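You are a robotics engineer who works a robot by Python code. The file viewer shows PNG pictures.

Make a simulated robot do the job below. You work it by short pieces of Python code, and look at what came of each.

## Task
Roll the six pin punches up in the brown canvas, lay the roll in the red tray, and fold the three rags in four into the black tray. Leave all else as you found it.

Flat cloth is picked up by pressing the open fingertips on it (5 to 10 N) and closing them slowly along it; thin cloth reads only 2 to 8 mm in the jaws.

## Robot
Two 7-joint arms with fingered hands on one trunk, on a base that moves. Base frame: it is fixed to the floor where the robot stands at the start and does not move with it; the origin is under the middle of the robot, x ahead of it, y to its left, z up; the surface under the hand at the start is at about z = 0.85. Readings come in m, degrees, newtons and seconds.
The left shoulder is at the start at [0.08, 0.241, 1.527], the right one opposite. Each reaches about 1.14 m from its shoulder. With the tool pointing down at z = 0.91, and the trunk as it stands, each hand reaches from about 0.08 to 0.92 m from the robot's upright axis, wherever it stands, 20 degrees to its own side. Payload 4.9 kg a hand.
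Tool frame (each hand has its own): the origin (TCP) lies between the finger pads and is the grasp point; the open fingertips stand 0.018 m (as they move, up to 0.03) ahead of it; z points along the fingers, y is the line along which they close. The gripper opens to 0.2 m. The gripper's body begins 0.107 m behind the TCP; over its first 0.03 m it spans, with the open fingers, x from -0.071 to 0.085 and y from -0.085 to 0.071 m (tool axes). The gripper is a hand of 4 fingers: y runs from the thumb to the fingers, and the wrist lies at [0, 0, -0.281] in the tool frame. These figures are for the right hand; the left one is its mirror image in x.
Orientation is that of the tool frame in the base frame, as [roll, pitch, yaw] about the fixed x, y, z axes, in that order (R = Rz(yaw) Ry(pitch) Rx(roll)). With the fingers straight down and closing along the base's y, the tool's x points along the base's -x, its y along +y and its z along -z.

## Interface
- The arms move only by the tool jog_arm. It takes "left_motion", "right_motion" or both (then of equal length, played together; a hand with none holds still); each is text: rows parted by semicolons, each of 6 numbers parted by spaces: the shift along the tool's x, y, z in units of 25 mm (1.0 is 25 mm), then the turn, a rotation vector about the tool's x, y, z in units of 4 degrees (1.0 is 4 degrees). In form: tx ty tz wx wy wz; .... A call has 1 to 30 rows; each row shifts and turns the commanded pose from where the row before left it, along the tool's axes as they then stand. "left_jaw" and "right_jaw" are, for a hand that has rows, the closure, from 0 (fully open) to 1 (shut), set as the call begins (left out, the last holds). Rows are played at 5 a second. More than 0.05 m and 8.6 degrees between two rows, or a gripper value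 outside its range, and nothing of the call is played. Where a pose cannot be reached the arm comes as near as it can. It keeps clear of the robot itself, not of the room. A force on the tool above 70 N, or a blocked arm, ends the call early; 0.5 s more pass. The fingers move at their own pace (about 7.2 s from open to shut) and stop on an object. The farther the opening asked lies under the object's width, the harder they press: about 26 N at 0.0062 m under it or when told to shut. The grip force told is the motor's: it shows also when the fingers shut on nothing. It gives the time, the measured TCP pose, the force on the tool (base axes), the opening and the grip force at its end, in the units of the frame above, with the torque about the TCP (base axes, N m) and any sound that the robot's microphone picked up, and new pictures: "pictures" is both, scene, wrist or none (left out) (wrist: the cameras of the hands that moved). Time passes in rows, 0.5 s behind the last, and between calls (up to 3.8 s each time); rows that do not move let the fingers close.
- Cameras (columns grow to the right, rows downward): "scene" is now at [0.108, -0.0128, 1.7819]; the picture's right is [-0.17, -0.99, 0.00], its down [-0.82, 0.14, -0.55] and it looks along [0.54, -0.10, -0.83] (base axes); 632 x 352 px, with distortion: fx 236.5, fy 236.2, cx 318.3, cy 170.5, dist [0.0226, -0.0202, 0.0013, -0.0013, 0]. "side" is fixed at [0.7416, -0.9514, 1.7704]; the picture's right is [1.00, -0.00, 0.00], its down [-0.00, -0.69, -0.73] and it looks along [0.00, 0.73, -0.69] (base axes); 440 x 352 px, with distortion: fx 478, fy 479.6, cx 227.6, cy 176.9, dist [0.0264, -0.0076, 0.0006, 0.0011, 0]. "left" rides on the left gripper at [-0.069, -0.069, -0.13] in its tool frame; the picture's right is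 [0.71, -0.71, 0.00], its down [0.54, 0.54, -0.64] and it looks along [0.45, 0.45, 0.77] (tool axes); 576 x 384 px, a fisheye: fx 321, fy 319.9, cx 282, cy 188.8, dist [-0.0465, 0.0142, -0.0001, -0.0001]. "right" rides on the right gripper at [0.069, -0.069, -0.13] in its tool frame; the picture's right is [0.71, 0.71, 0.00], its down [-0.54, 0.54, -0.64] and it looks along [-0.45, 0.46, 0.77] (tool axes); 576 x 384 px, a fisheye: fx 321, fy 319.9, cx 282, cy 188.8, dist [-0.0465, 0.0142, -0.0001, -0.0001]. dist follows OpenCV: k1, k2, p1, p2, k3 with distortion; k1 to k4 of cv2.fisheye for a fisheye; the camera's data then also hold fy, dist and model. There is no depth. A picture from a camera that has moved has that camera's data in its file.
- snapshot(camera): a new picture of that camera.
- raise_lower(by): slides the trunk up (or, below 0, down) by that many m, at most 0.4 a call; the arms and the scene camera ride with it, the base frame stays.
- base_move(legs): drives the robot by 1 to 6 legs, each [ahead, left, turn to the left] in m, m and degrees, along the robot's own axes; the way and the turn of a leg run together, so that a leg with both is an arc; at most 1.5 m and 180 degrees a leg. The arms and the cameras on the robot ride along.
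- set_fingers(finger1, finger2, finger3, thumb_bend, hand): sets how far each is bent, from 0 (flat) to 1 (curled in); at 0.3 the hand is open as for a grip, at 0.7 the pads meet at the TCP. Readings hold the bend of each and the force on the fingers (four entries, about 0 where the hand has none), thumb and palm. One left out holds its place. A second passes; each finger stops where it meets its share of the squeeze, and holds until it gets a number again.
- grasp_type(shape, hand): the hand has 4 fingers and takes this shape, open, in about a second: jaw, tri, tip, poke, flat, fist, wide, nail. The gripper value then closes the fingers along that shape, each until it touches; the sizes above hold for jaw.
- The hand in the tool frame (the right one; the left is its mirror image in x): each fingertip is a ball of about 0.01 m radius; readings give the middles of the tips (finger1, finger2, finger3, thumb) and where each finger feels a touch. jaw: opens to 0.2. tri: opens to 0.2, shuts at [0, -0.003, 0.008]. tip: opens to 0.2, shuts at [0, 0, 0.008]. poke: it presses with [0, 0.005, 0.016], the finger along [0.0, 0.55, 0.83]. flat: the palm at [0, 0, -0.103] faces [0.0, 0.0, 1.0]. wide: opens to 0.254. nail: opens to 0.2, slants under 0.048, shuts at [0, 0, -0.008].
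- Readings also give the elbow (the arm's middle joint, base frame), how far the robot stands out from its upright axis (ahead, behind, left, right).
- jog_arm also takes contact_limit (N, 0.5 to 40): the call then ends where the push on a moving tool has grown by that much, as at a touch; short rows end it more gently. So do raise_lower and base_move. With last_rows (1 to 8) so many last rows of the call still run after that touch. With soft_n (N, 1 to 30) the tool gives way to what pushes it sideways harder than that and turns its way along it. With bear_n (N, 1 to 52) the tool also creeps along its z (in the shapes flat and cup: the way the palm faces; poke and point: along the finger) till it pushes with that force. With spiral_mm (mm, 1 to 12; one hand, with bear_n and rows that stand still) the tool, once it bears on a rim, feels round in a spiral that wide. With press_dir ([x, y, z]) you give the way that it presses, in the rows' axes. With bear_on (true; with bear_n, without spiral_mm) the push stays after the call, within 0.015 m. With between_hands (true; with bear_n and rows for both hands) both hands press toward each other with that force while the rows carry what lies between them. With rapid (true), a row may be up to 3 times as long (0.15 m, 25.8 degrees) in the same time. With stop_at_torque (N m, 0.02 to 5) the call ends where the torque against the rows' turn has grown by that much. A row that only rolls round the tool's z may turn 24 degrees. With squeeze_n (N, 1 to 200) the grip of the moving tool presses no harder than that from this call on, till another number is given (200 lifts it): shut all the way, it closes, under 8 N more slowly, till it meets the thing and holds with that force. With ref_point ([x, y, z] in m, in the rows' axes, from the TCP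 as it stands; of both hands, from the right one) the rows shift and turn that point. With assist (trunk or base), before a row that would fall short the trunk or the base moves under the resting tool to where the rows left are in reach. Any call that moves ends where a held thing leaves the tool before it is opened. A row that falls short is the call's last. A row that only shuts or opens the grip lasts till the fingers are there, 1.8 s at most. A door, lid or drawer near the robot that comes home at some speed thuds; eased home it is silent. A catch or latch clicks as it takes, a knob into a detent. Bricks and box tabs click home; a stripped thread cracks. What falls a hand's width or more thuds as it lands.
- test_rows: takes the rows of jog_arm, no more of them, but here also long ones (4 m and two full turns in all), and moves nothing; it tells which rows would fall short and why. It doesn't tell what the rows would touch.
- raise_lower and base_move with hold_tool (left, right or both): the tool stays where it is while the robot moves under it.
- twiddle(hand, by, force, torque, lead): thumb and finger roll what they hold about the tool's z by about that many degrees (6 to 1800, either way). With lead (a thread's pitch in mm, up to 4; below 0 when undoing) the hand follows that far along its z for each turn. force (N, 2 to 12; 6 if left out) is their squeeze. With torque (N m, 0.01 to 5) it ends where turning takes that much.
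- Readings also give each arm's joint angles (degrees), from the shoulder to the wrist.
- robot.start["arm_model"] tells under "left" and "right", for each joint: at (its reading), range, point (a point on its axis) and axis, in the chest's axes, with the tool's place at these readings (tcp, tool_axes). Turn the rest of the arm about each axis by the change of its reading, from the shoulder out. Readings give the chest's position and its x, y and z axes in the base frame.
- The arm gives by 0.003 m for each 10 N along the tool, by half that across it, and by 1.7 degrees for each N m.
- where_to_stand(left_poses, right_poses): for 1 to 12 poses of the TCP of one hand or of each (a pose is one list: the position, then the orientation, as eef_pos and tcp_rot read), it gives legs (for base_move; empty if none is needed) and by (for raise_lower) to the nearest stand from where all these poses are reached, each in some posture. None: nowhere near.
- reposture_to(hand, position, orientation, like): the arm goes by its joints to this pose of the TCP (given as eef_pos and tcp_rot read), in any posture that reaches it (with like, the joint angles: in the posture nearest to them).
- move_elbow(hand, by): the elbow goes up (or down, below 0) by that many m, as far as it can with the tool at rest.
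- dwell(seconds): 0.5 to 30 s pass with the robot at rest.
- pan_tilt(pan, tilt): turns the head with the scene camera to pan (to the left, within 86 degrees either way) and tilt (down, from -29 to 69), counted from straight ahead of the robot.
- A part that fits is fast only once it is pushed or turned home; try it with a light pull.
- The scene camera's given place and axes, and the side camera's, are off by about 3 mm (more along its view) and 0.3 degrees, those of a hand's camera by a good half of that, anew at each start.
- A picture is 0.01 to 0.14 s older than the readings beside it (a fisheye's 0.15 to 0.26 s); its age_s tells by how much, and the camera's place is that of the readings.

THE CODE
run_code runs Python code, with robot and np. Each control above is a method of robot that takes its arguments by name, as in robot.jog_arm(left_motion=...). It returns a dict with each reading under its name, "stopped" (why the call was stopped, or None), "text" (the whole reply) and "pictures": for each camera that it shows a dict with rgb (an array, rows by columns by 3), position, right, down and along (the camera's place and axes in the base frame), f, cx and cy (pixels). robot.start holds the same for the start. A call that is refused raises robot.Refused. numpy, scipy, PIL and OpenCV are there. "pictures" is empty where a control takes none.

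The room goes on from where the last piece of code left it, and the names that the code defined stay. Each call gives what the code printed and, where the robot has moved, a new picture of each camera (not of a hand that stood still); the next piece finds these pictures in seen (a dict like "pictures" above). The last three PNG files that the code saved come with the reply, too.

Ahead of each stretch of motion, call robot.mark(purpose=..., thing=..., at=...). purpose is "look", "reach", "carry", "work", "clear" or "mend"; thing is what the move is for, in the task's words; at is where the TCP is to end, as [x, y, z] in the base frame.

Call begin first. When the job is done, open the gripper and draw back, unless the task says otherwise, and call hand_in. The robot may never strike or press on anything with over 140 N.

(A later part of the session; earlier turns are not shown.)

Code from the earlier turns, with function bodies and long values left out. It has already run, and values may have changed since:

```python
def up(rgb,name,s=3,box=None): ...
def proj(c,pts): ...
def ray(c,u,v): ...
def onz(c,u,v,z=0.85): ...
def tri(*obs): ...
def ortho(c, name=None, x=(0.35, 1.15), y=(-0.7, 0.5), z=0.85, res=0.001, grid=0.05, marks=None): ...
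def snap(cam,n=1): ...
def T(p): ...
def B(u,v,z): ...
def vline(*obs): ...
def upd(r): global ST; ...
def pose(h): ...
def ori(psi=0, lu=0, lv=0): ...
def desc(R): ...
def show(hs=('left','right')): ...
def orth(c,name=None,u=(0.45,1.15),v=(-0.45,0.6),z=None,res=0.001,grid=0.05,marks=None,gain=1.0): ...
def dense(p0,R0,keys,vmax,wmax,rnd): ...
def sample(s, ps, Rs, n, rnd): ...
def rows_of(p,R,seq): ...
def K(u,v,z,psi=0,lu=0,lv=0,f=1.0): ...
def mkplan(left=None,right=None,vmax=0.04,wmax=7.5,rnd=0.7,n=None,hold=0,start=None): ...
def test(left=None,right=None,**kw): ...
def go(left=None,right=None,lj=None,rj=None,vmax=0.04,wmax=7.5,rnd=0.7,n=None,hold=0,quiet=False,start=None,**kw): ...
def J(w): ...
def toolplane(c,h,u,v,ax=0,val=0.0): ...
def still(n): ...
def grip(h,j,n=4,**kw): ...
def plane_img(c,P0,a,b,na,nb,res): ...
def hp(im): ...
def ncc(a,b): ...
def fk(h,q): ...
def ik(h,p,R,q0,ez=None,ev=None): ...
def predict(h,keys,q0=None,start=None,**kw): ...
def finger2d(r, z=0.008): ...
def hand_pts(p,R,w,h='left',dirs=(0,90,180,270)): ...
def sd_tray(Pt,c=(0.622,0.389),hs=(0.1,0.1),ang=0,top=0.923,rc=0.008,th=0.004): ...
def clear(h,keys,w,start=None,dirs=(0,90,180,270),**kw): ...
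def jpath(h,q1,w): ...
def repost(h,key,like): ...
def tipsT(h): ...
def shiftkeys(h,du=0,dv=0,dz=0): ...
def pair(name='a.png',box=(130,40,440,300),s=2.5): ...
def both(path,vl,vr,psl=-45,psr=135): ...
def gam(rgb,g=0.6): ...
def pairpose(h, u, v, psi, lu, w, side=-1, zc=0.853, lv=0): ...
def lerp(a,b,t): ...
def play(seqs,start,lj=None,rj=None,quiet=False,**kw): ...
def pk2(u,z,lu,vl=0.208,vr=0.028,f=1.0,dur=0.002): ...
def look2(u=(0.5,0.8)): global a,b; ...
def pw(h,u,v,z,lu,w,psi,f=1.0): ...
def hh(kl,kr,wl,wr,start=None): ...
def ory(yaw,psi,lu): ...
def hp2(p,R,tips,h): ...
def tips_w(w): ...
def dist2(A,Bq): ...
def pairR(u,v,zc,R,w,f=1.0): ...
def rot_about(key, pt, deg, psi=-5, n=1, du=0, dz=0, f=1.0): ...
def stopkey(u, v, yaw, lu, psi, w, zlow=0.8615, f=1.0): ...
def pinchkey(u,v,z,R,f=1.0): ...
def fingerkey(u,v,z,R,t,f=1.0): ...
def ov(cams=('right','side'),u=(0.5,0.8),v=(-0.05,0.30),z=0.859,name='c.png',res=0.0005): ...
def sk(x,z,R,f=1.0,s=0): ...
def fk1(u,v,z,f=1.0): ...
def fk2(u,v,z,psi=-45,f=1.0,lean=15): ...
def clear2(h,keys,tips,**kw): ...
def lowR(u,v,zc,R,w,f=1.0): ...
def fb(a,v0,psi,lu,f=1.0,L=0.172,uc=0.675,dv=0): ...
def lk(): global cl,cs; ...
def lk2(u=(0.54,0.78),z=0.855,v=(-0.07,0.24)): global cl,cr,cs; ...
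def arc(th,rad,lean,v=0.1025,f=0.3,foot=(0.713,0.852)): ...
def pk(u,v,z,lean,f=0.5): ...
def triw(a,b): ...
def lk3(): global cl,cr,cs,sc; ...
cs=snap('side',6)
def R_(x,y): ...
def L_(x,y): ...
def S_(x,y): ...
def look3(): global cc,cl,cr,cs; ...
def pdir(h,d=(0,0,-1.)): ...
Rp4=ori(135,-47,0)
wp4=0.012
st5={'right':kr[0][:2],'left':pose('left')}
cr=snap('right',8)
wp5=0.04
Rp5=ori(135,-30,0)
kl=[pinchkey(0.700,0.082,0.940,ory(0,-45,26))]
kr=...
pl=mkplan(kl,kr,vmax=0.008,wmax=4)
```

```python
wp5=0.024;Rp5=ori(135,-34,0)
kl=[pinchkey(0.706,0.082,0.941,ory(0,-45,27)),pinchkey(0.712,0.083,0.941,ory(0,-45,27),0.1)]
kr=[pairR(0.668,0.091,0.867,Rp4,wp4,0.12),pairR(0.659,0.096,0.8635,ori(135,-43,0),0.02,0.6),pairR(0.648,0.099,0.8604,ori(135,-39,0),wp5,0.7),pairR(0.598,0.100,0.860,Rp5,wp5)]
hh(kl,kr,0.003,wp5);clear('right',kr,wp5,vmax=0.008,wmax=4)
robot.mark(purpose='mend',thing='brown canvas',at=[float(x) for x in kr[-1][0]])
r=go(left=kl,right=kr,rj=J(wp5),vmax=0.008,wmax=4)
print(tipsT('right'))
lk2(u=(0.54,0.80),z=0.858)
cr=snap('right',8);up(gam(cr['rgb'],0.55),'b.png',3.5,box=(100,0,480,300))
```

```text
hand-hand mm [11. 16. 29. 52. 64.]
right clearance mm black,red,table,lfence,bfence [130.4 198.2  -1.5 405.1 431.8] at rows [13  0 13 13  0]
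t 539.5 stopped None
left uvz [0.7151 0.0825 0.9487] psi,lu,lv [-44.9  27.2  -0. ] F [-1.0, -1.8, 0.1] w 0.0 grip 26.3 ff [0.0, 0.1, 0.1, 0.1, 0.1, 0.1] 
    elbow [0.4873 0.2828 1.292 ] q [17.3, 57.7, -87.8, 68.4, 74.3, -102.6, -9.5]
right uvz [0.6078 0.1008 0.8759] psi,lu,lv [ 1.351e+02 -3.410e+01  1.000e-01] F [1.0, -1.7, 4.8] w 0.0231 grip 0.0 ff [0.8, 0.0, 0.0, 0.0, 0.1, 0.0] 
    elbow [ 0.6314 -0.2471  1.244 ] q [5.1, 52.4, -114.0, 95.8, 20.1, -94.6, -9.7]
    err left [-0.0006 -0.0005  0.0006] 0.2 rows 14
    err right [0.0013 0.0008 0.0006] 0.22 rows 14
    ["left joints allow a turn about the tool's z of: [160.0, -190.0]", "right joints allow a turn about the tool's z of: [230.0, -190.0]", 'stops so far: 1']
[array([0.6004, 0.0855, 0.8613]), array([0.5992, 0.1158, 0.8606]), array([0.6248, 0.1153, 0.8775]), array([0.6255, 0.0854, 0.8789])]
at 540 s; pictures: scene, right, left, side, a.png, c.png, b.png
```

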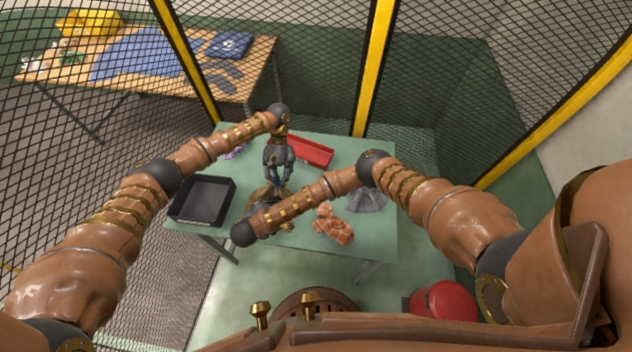

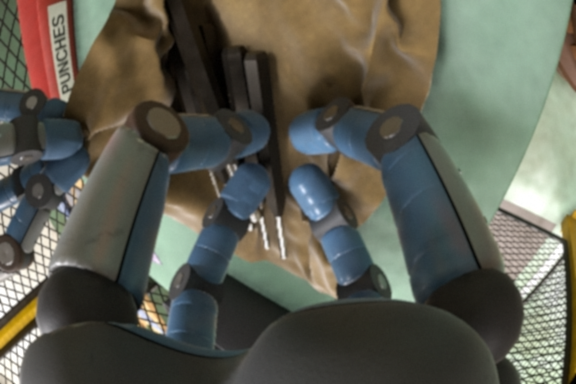

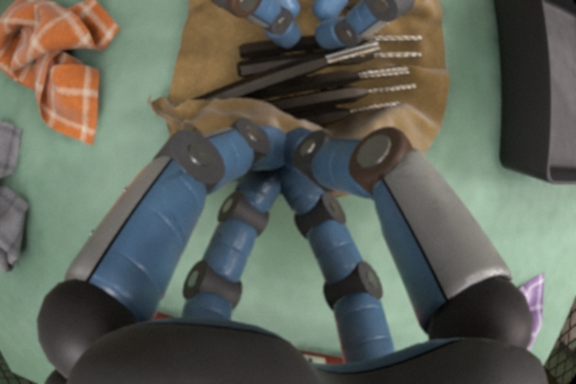

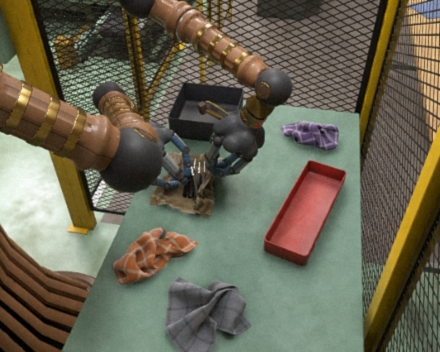

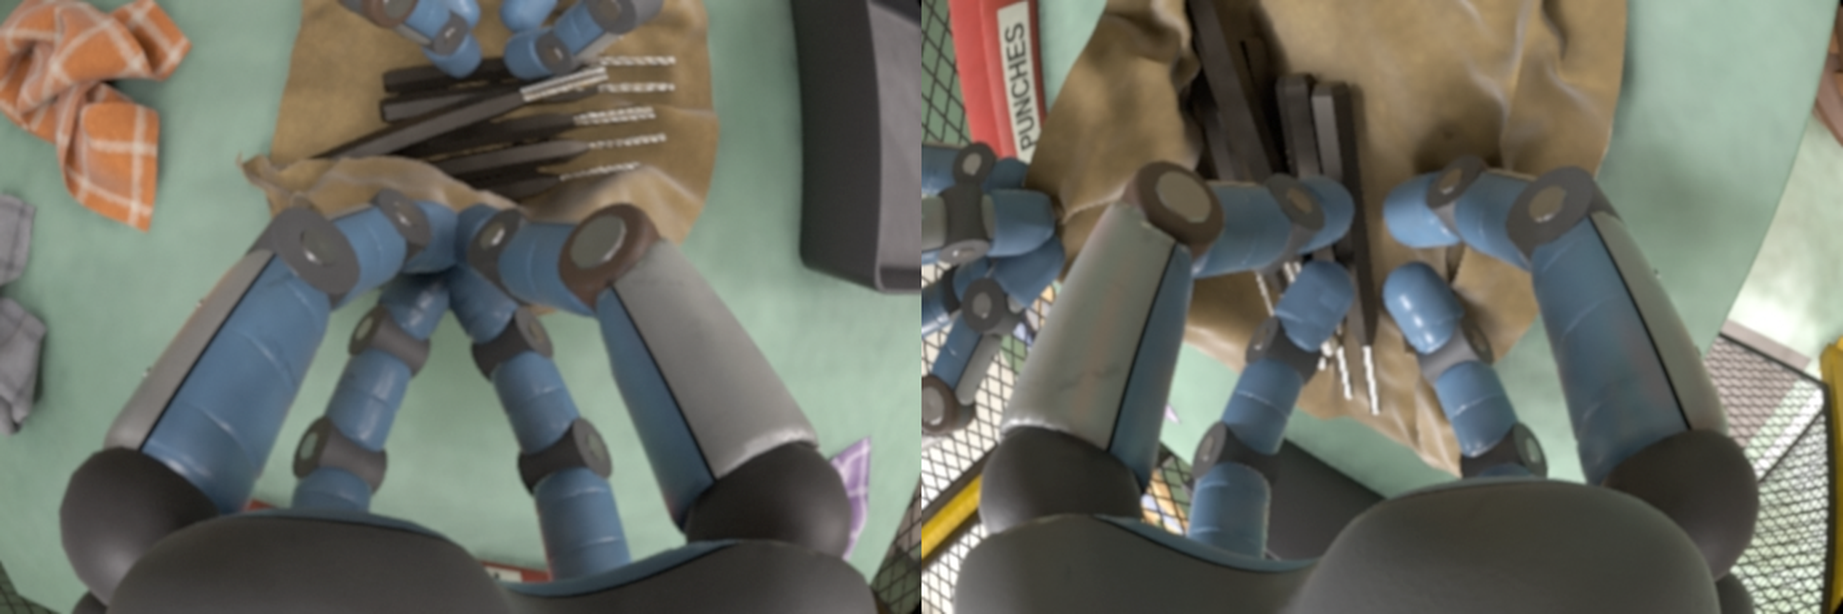

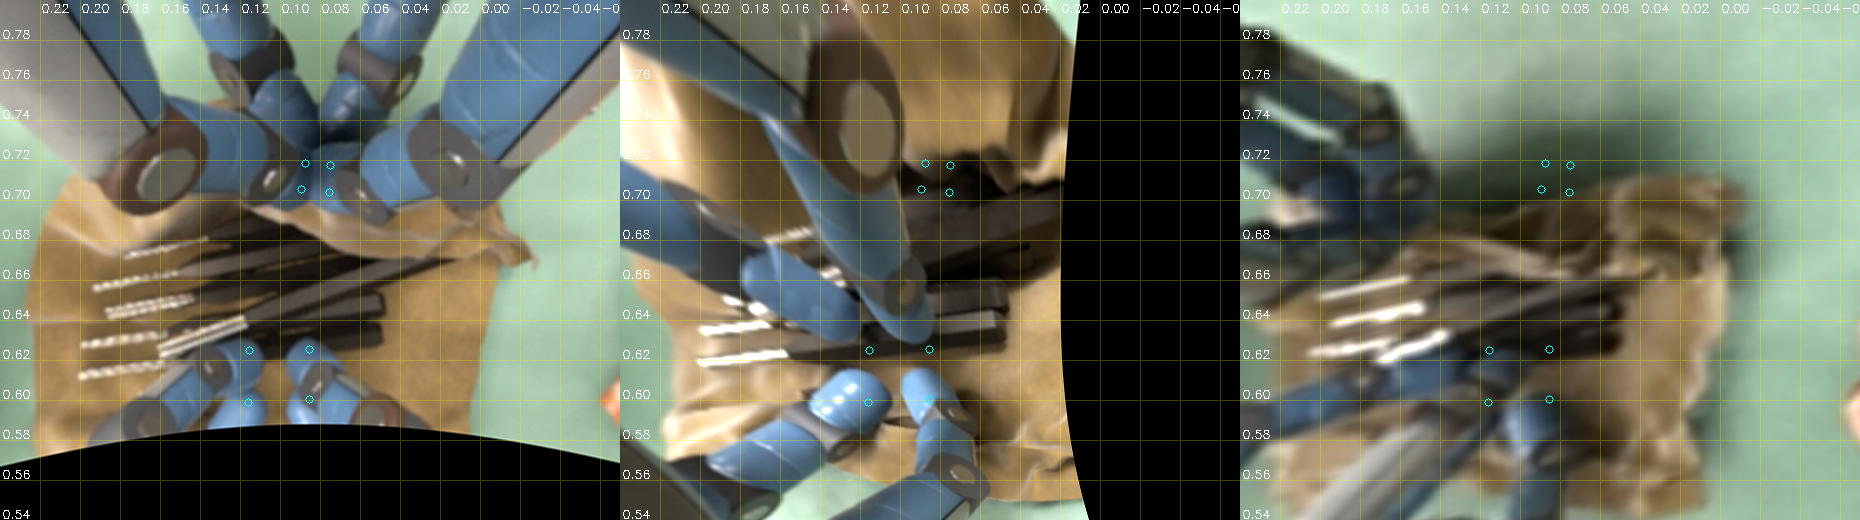

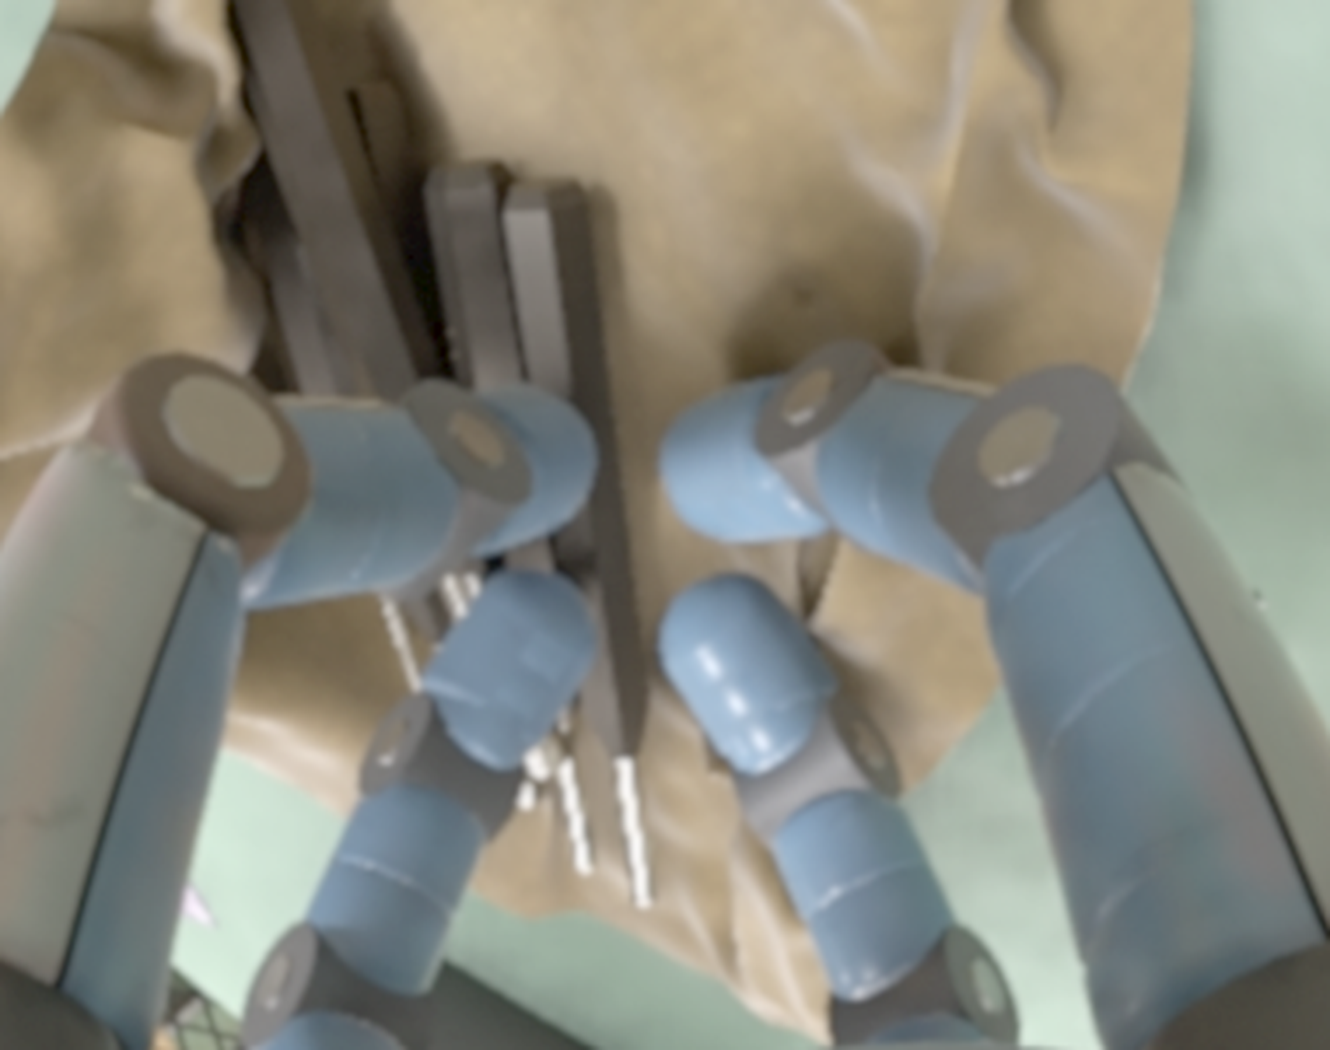

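```python
wp6=0.06;Rp6=ori(135,-32,0)
last=pairR(0.598,0.100,0.860,Rp5,wp5)
kr=[pairR(0.598,0.101,0.867,Rp6,0.036,0.5),pairR(0.599,0.102,0.8665,Rp6,wp6,0.35),pairR(0.652,0.101,0.8658,Rp6,wp6)]
kl=[pinchkey(0.722,0.087,0.925,ory(0,-45,25)),pinchkey(0.752,0.092,0.905,ory(0,-45,25),0.6)]
hh(kl,kr,0.003,wp6)
robot.mark(purpose='mend',thing='pin punches',at=[float(x) for x in kr[-1][0]])
r=go(left=kl,right=kr,rj=J(wp6),vmax=0.007,wmax=4,start={'right':last[:2]})
print(tipsT('right'))
lk2(u=(0.54,0.80),z=0.858)
up(gam(cs['rgb'],0.8),'b.png',9,box=(140,140,280,235))
```

```text
hand-hand mm [52. 49. 39. 24. 18.]
t 543.5 stopped None
left uvz [0.7557 0.0924 0.912 ] psi,lu,lv [-44.9  24.8  -0.1] F [0.4, 0.3, -0.4] w 0.0 grip 26.0 ff [0.1, 0.0, 0.0, 0.0, 0.1, 0.0] 
    elbow [0.5056 0.2494 1.294 ] q [11.6, 57.8, -86.1, 56.0, 72.2, -97.2, -16.6]
right uvz [0.6723 0.1007 0.8878] psi,lu,lv [134.8 -32.    0.2] F [-1.3, 2.0, 0.1] w 0.0594 grip 0.1 ff [0.8, 0.6, 0.0, 0.1, 0.1, 0.1] 
    elbow [ 0.6553 -0.2671  1.265 ] q [9.2, 55.8, -112.3, 94.0, 23.9, -89.4, -15.3]
    err left [ 0.0003  0.0004 -0.0003] 0.31 rows 16
    err right [ 0.0006 -0.0003  0.0002] 0.25 rows 16
    ["left joints allow a turn about the tool's z of: [150.0, -190.0]", "right joints allow a turn about the tool's z of: [240.0, -190.0]", 'stops so far: 1']
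[array([0.6532, 0.0726, 0.8655]), array([0.6534, 0.1281, 0.8659]), array([0.6998, 0.1286, 0.8968]), array([0.7004, 0.072 , 0.8962])]
at 544 s; pictures: scene, right, left, side, a.png, c.png, b.png
```

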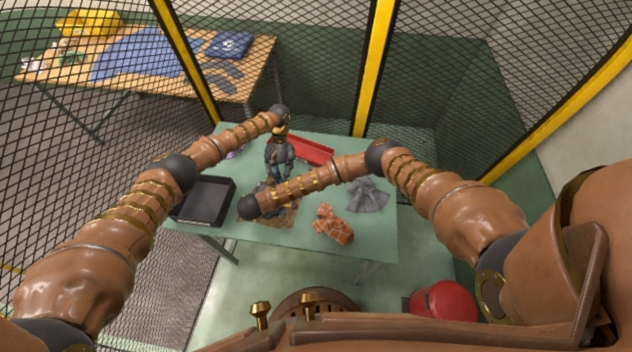

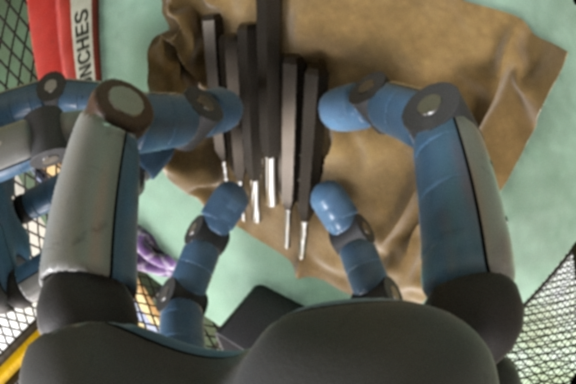

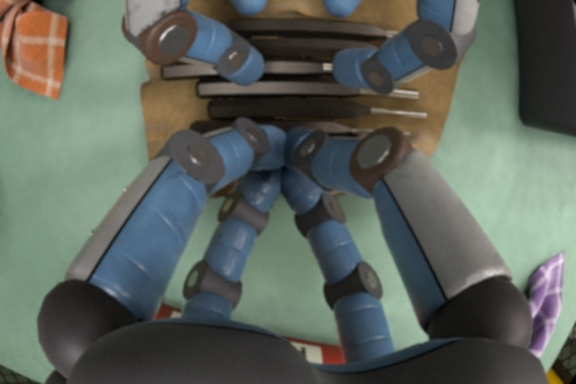

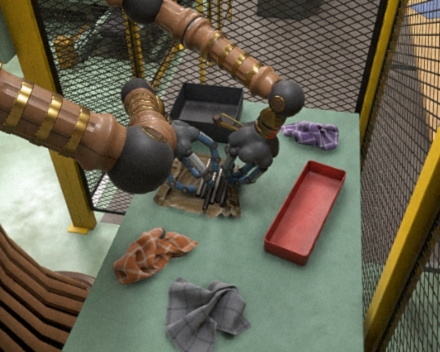

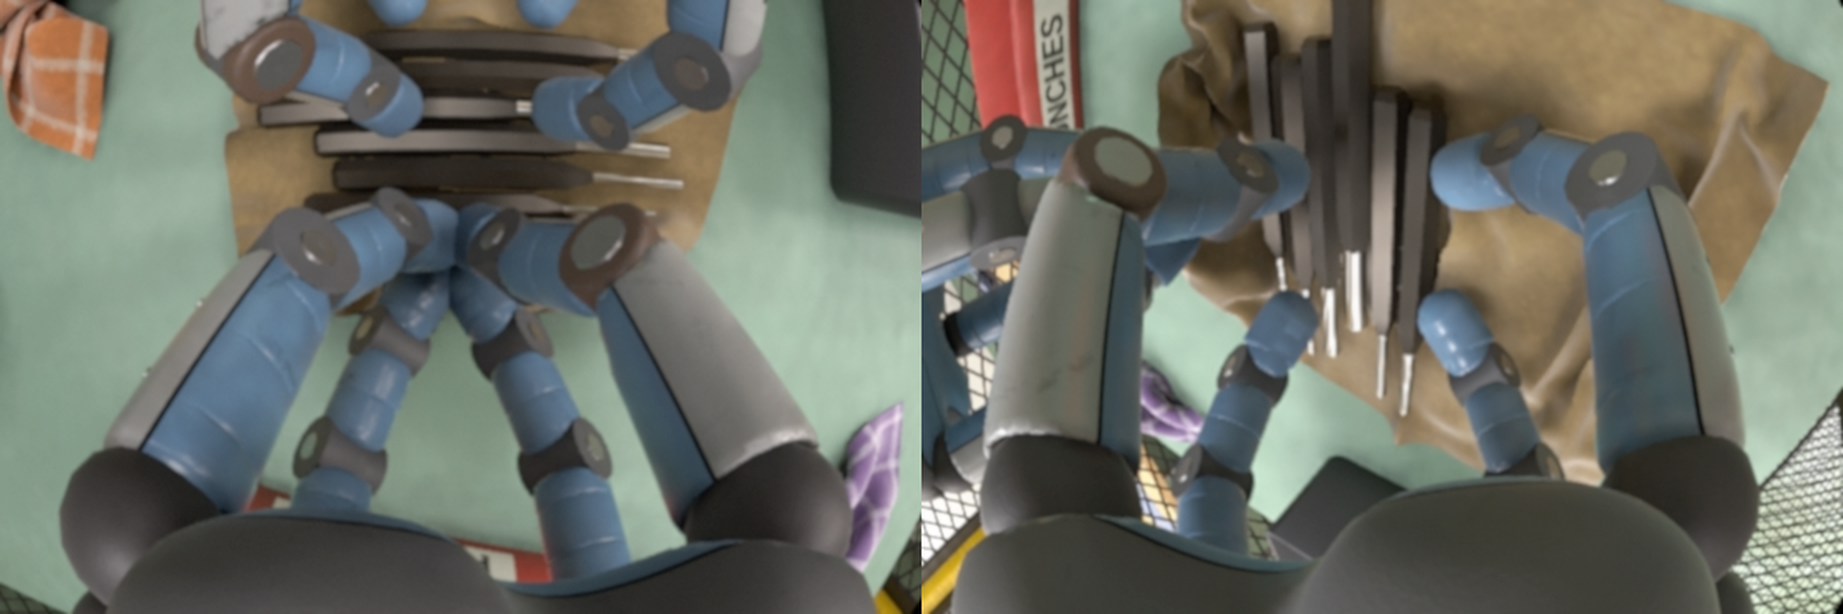

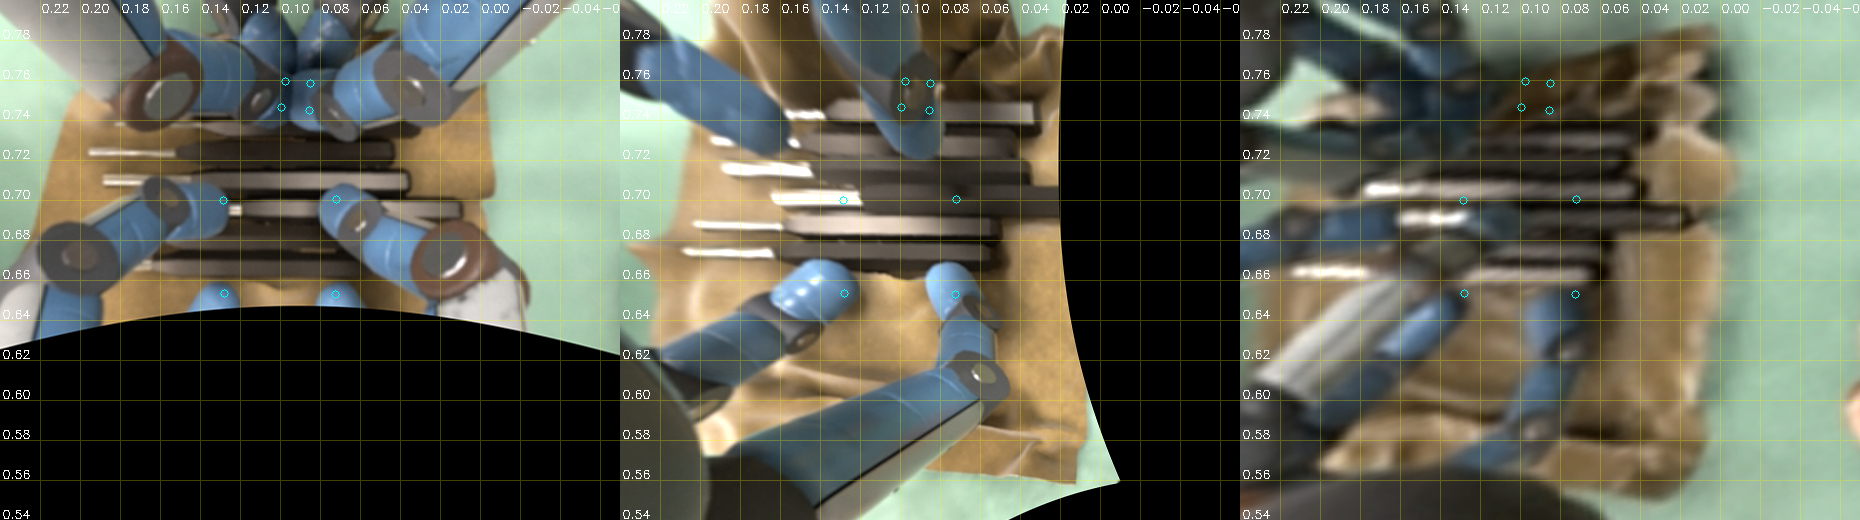

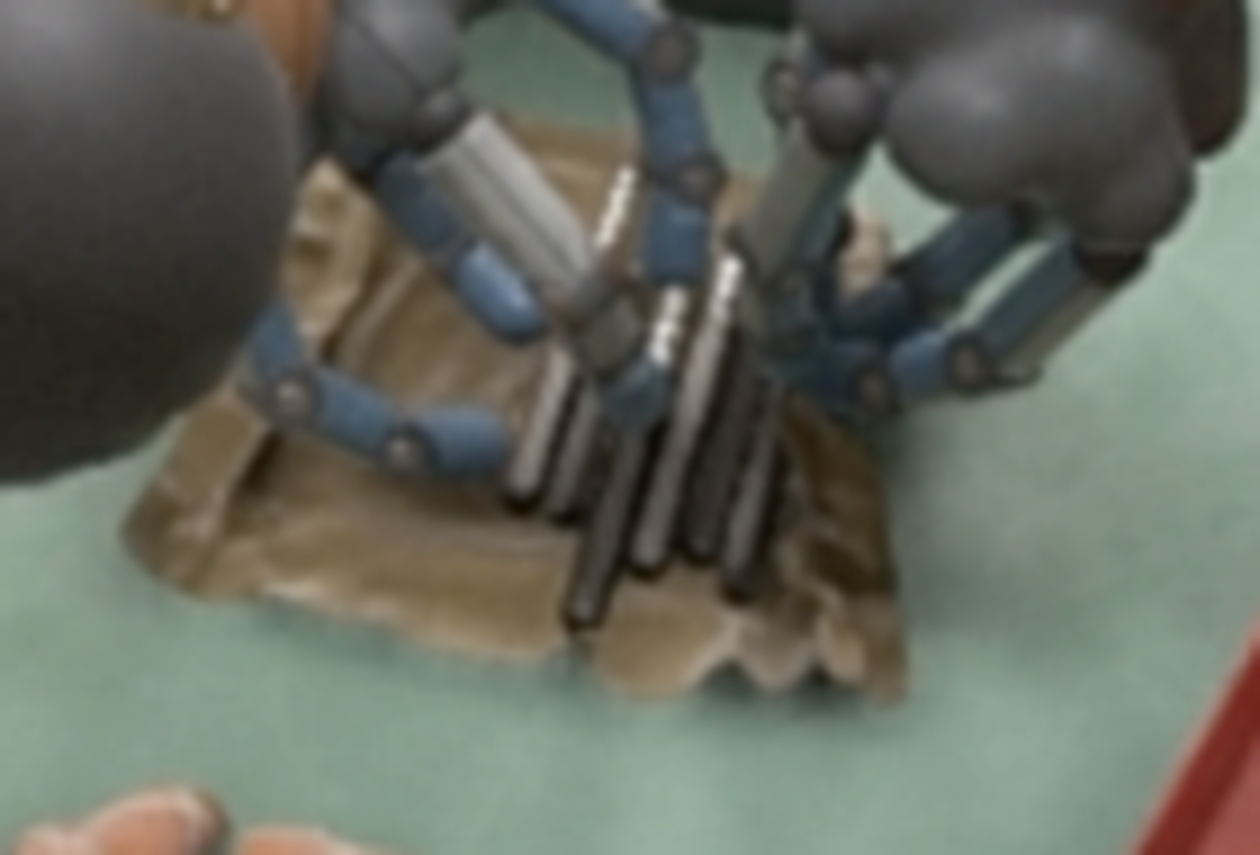

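```python
wp7=0.036;Rp7=ori(135,-34,0)
kl=[pinchkey(0.768,0.092,0.895,ory(0,-45,25)),pinchkey(0.782,0.092,0.885,ory(0,-45,25),0.5)]
kr=[pairR(0.649,0.098,0.882,Rp6,0.055,0.7),pairR(0.668,0.065,0.892,Rp7,0.045),pairR(0.696,0.052,0.888,Rp7,wp7),pairR(0.696,0.052,0.8750,Rp7,wp7,0.5)]
hh(kl,kr,0.003,0.045);clear('left',kl,0.003)
st6={'left':kl[-1][:2],'right':kr[-1][:2]}
kr2=[pairR(0.696,0.080,0.8750,Rp7,wp7)]
hh(None,kr2,0.003,wp7,start=st6)
```

```text
hand-hand mm [24. 24. 21. 18. 18.]
left clearance mm black,red,table,lfence,bfence [150.8  47.1  20.1 412.9 232.9] at rows [0 3 3 0 3]
hand-hand mm [19. 15. 14.]
at 544 s; pictures: none, as the robot has not moved
```

```python
robot.mark(purpose='mend',thing='pin punches',at=[float(x) for x in kr2[-1][0]])
r=go(left=kl,right=kr,rj=J(wp7),vmax=0.01,wmax=4)
print(tipsT('right'))
lk2(u=(0.62,0.80),z=0.864)
```

```text
t 547.7 stopped None
left uvz [0.7854 0.0916 0.8926] psi,lu,lv [-45.  25.  -0.] F [0.0, -1.3, 1.0] w 0.0 grip 26.3 ff [0.0, 0.1, 0.1, 0.1, 0.0, 0.0] 
    elbow [0.5288 0.1998 1.302 ] q [3.4, 58.9, -83.4, 41.1, 73.1, -94.2, -24.0]
right uvz [0.7086 0.052  0.8927] psi,lu,lv [134.9 -33.7  -0.2] F [-1.4, 1.0, 2.0] w 0.0353 grip 0.0 ff [1.7, 0.5, 0.1, 0.0, 0.1, 0.1] 
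    elbow [ 0.6735 -0.3167  1.277 ] q [16.9, 58.2, -117.1, 98.9, 21.6, -87.7, -15.5]
    err left [-0.     -0.0004  0.0003] 0.06 rows 14
    err right [ 0.0007  0.     -0.    ] 0.46 rows 14
    ["left joints allow a turn about the tool's z of: [140.0, -200.0]", "right joints allow a turn about the tool's z of: [240.0, -190.0]", 'stops so far: 1']
[array([0.6975, 0.0323, 0.8754]), array([0.6976, 0.0712, 0.876 ]), array([0.7304, 0.0721, 0.896 ]), array([0.7294, 0.0327, 0.8967])]
at 548 s; pictures: scene, right, left, side, a.png, c.png
```

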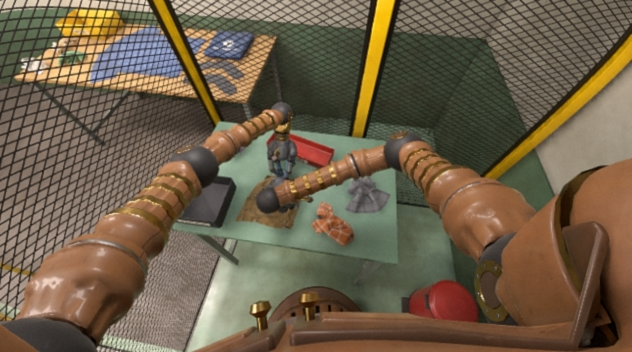

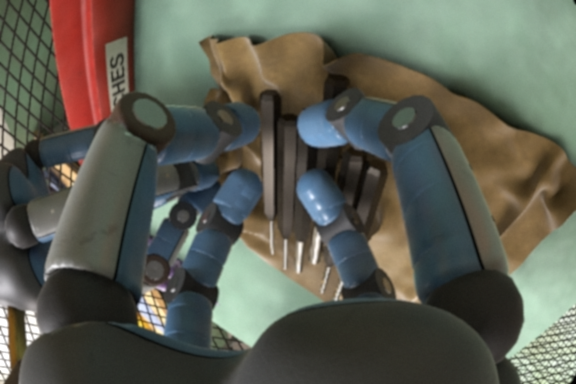

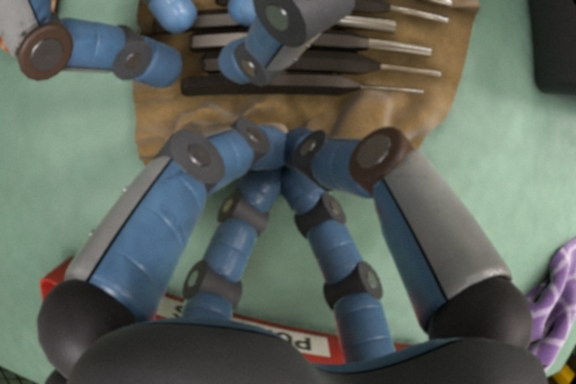

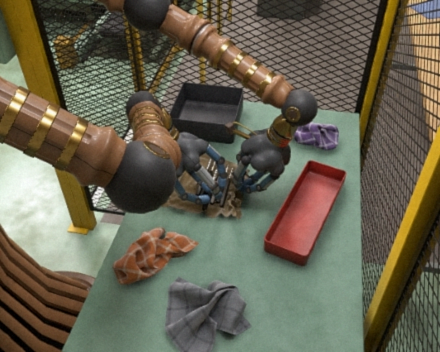

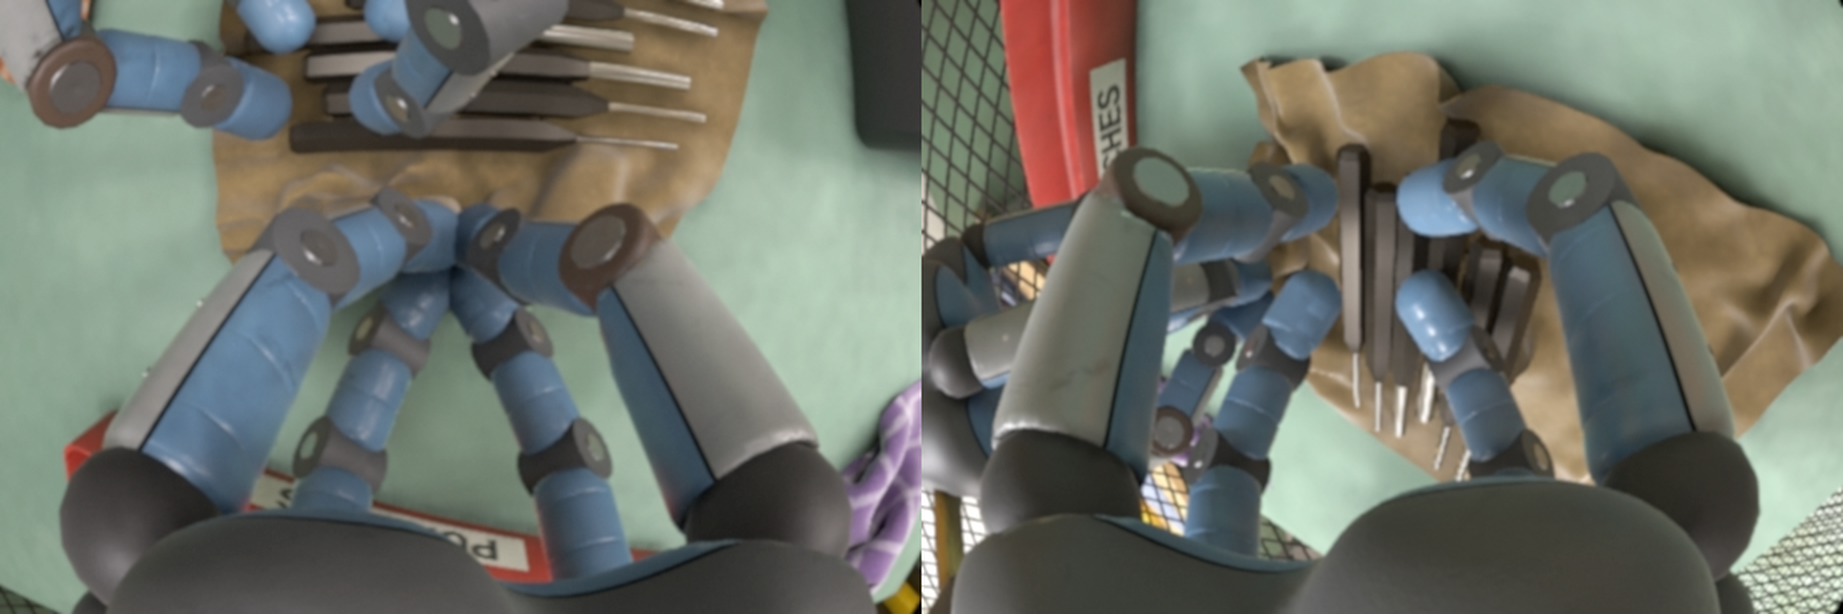

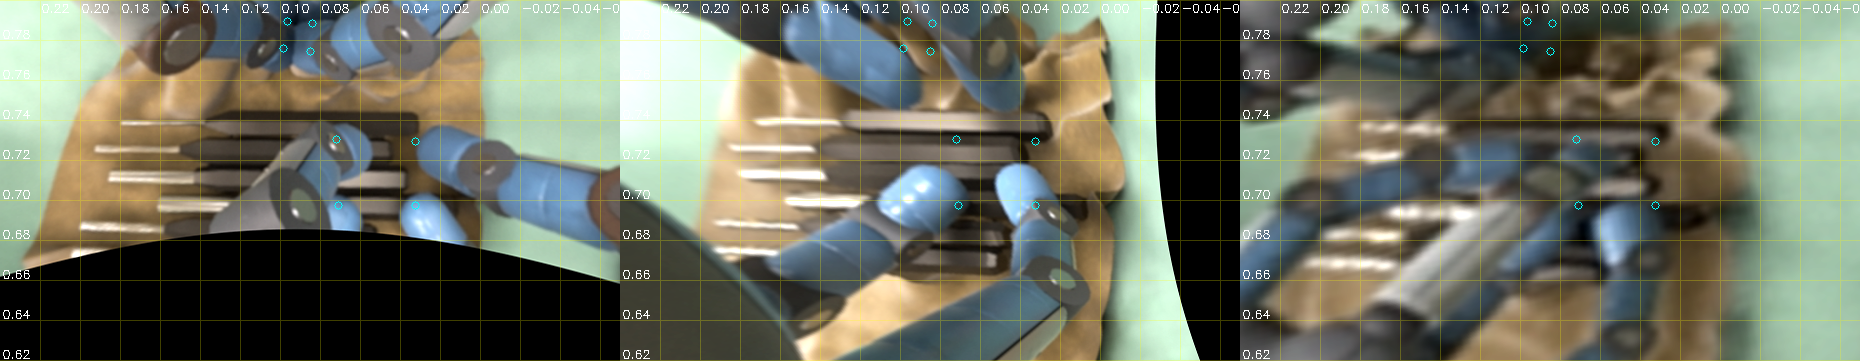

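```python
kr=[pairR(0.6965,0.054,0.8743,Rp7,wp7,0.4),pairR(0.6965,0.081,0.8743,Rp7,wp7,0.6),pairR(0.6965,0.083,0.884,Rp7,wp7,0.6)]
r=go(right=kr,vmax=0.008,wmax=4,rnd=0.5)
lk2(u=(0.62,0.80),z=0.864)
```

```text
t 550.3 stopped None
right uvz [0.708  0.0829 0.9005] psi,lu,lv [135.  -34.2   0.2] F [-1.9, 1.1, -1.1] w 0.0353 grip 0.1 ff [0.0, 0.0, 0.0, 0.1, 0.1, 0.0] 
    elbow [ 0.6683 -0.2882  1.277 ] q [12.6, 57.9, -113.7, 95.6, 22.8, -88.9, -16.5]
    err right [-0.0005 -0.0001 -0.0012] 0.28 rows 10
    ["right joints allow a turn about the tool's z of: [240.0, -190.0]", 'stops so far: 1']
at 550 s; pictures: scene, right, side, a.png, c.png
```

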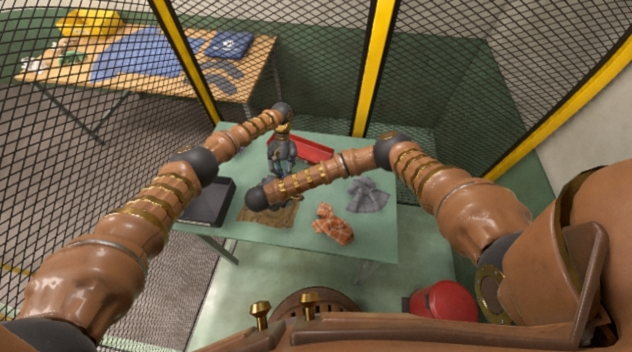

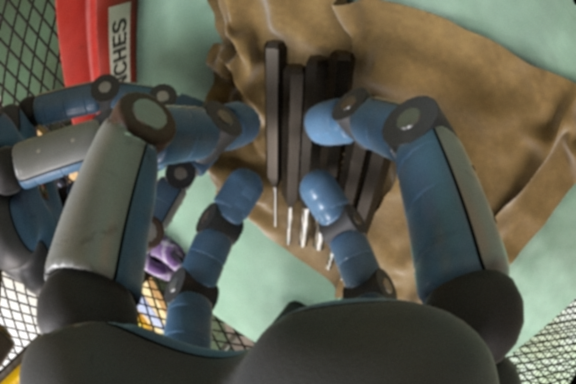

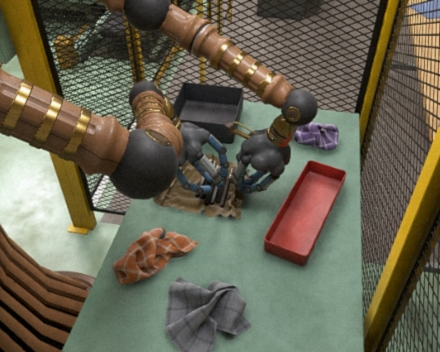

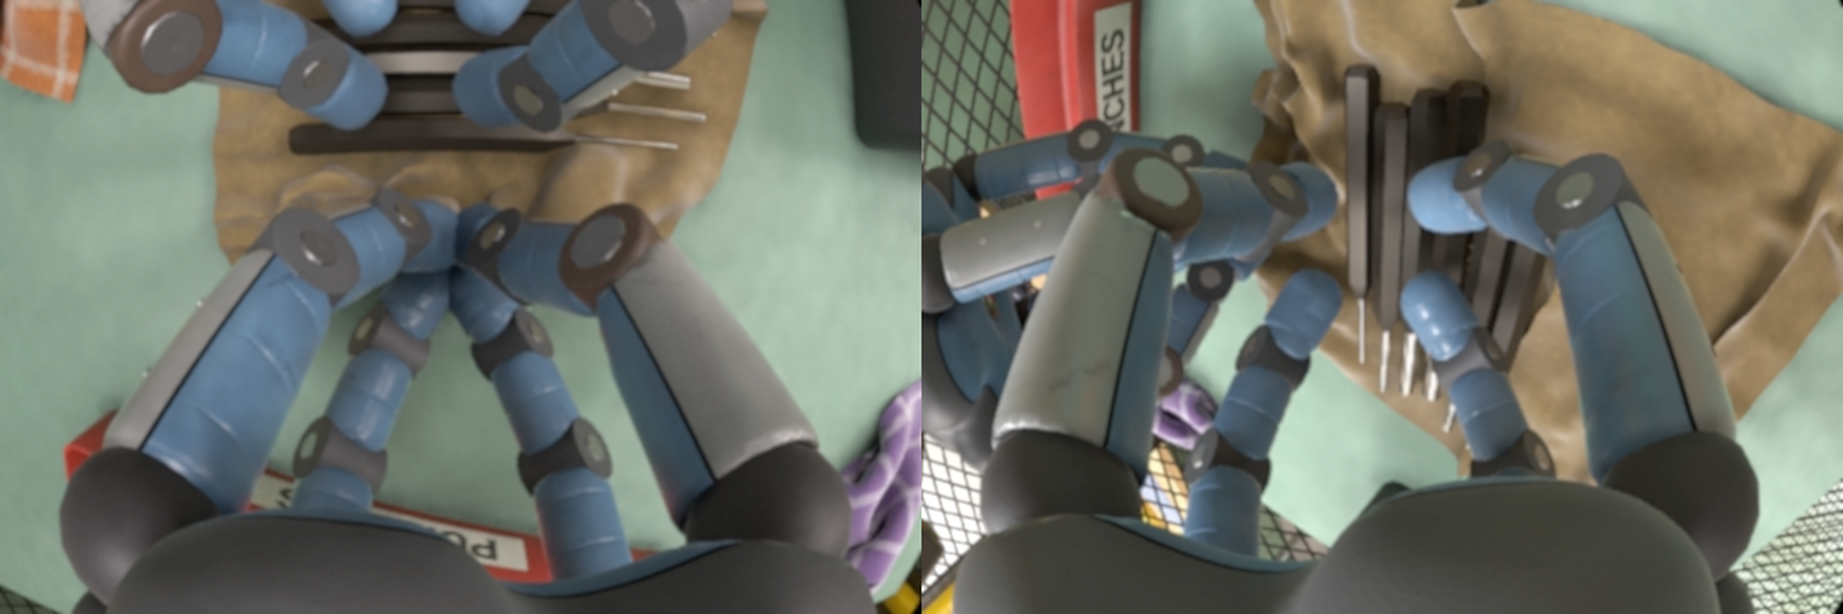

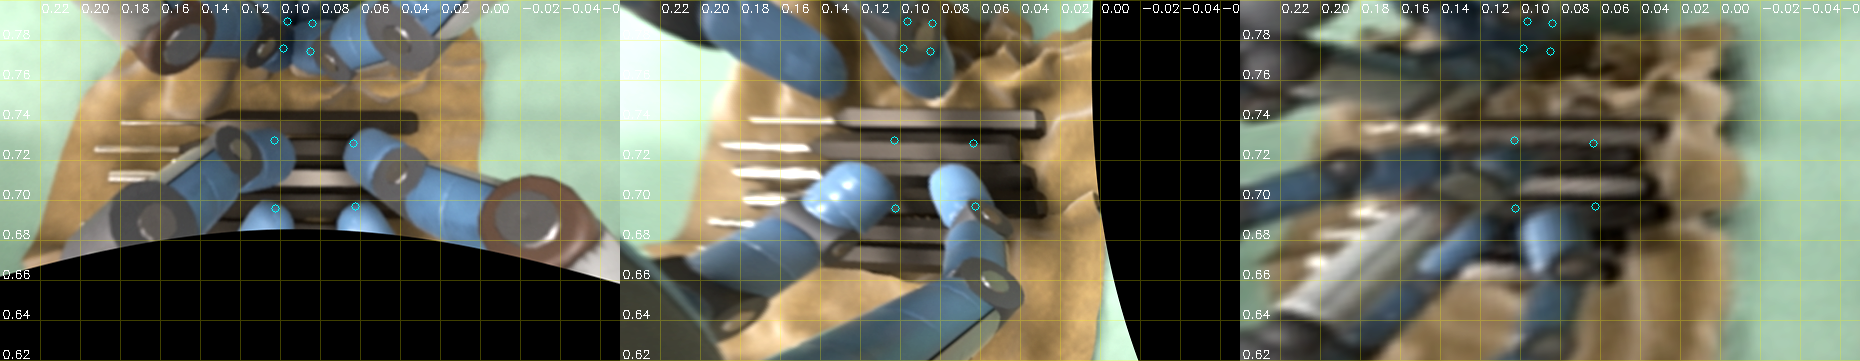

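```python
kr=[pairR(0.66,0.10,0.888,ori(135,-40,0),0.025),pairR(0.648,0.103,0.880,ori(135,-45,0),0.016),pairR(0.651,0.103,0.8665,Rp4,wp4,0.6)]
kl=[pinchkey(0.775,0.094,0.893,ory(0,-45,25),0.3),pinchkey(0.758,0.096,0.908,ory(0,-45,25),0.4),pinchkey(0.742,0.096,0.918,ory(0,-45,25),0.4)]
hh(kl,kr,0.003,0.02)
robot.mark(purpose='work',thing='pin punches',at=[float(x) for x in kl[-1][0]])
r=go(left=kl,right=kr,rj=J(wp4),vmax=0.009,wmax=4)
lk2(u=(0.60,0.80),z=0.864)
cr=snap('right',8);up(gam(cr['rgb'],0.55),'b.png',4.5,box=(150,0,400,270))
```

```text
hand-hand mm [26. 37. 48. 53. 52. 50.]
t 554.8 stopped None
left uvz [0.7461 0.0965 0.9248] psi,lu,lv [-45.  25.  -0.] F [0.2, -2.5, 0.0] w 0.0 grip 26.3 ff [0.0, 0.1, 0.0, 0.1, 0.1, 0.1] 
    elbow [0.4986 0.2654 1.294 ] q [14.3, 58.1, -86.8, 60.4, 72.7, -98.8, -14.8]
right uvz [0.6526 0.1036 0.8805] psi,lu,lv [135.1 -47.1  -0.2] F [-0.2, -0.6, 0.5] w 0.0109 grip 0.0 ff [0.1, 0.0, 0.1, 0.1, 0.0, 0.0] 
    elbow [ 0.628  -0.2284  1.246 ] q [1.7, 53.4, -117.4, 91.0, 11.7, -98.0, -6.2]
    err left [ 0.0007  0.0005 -0.0005] 0.06 rows 18
    err right [-0.0003  0.0006  0.0003] 0.24 rows 18
    ["left joints allow a turn about the tool's z of: [150.0, -190.0]", "right joints allow a turn about the tool's z of: [220.0, -190.0]", 'stops so far: 1']
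at 555 s; pictures: scene, right, left, side, a.png, c.png, b.png
```

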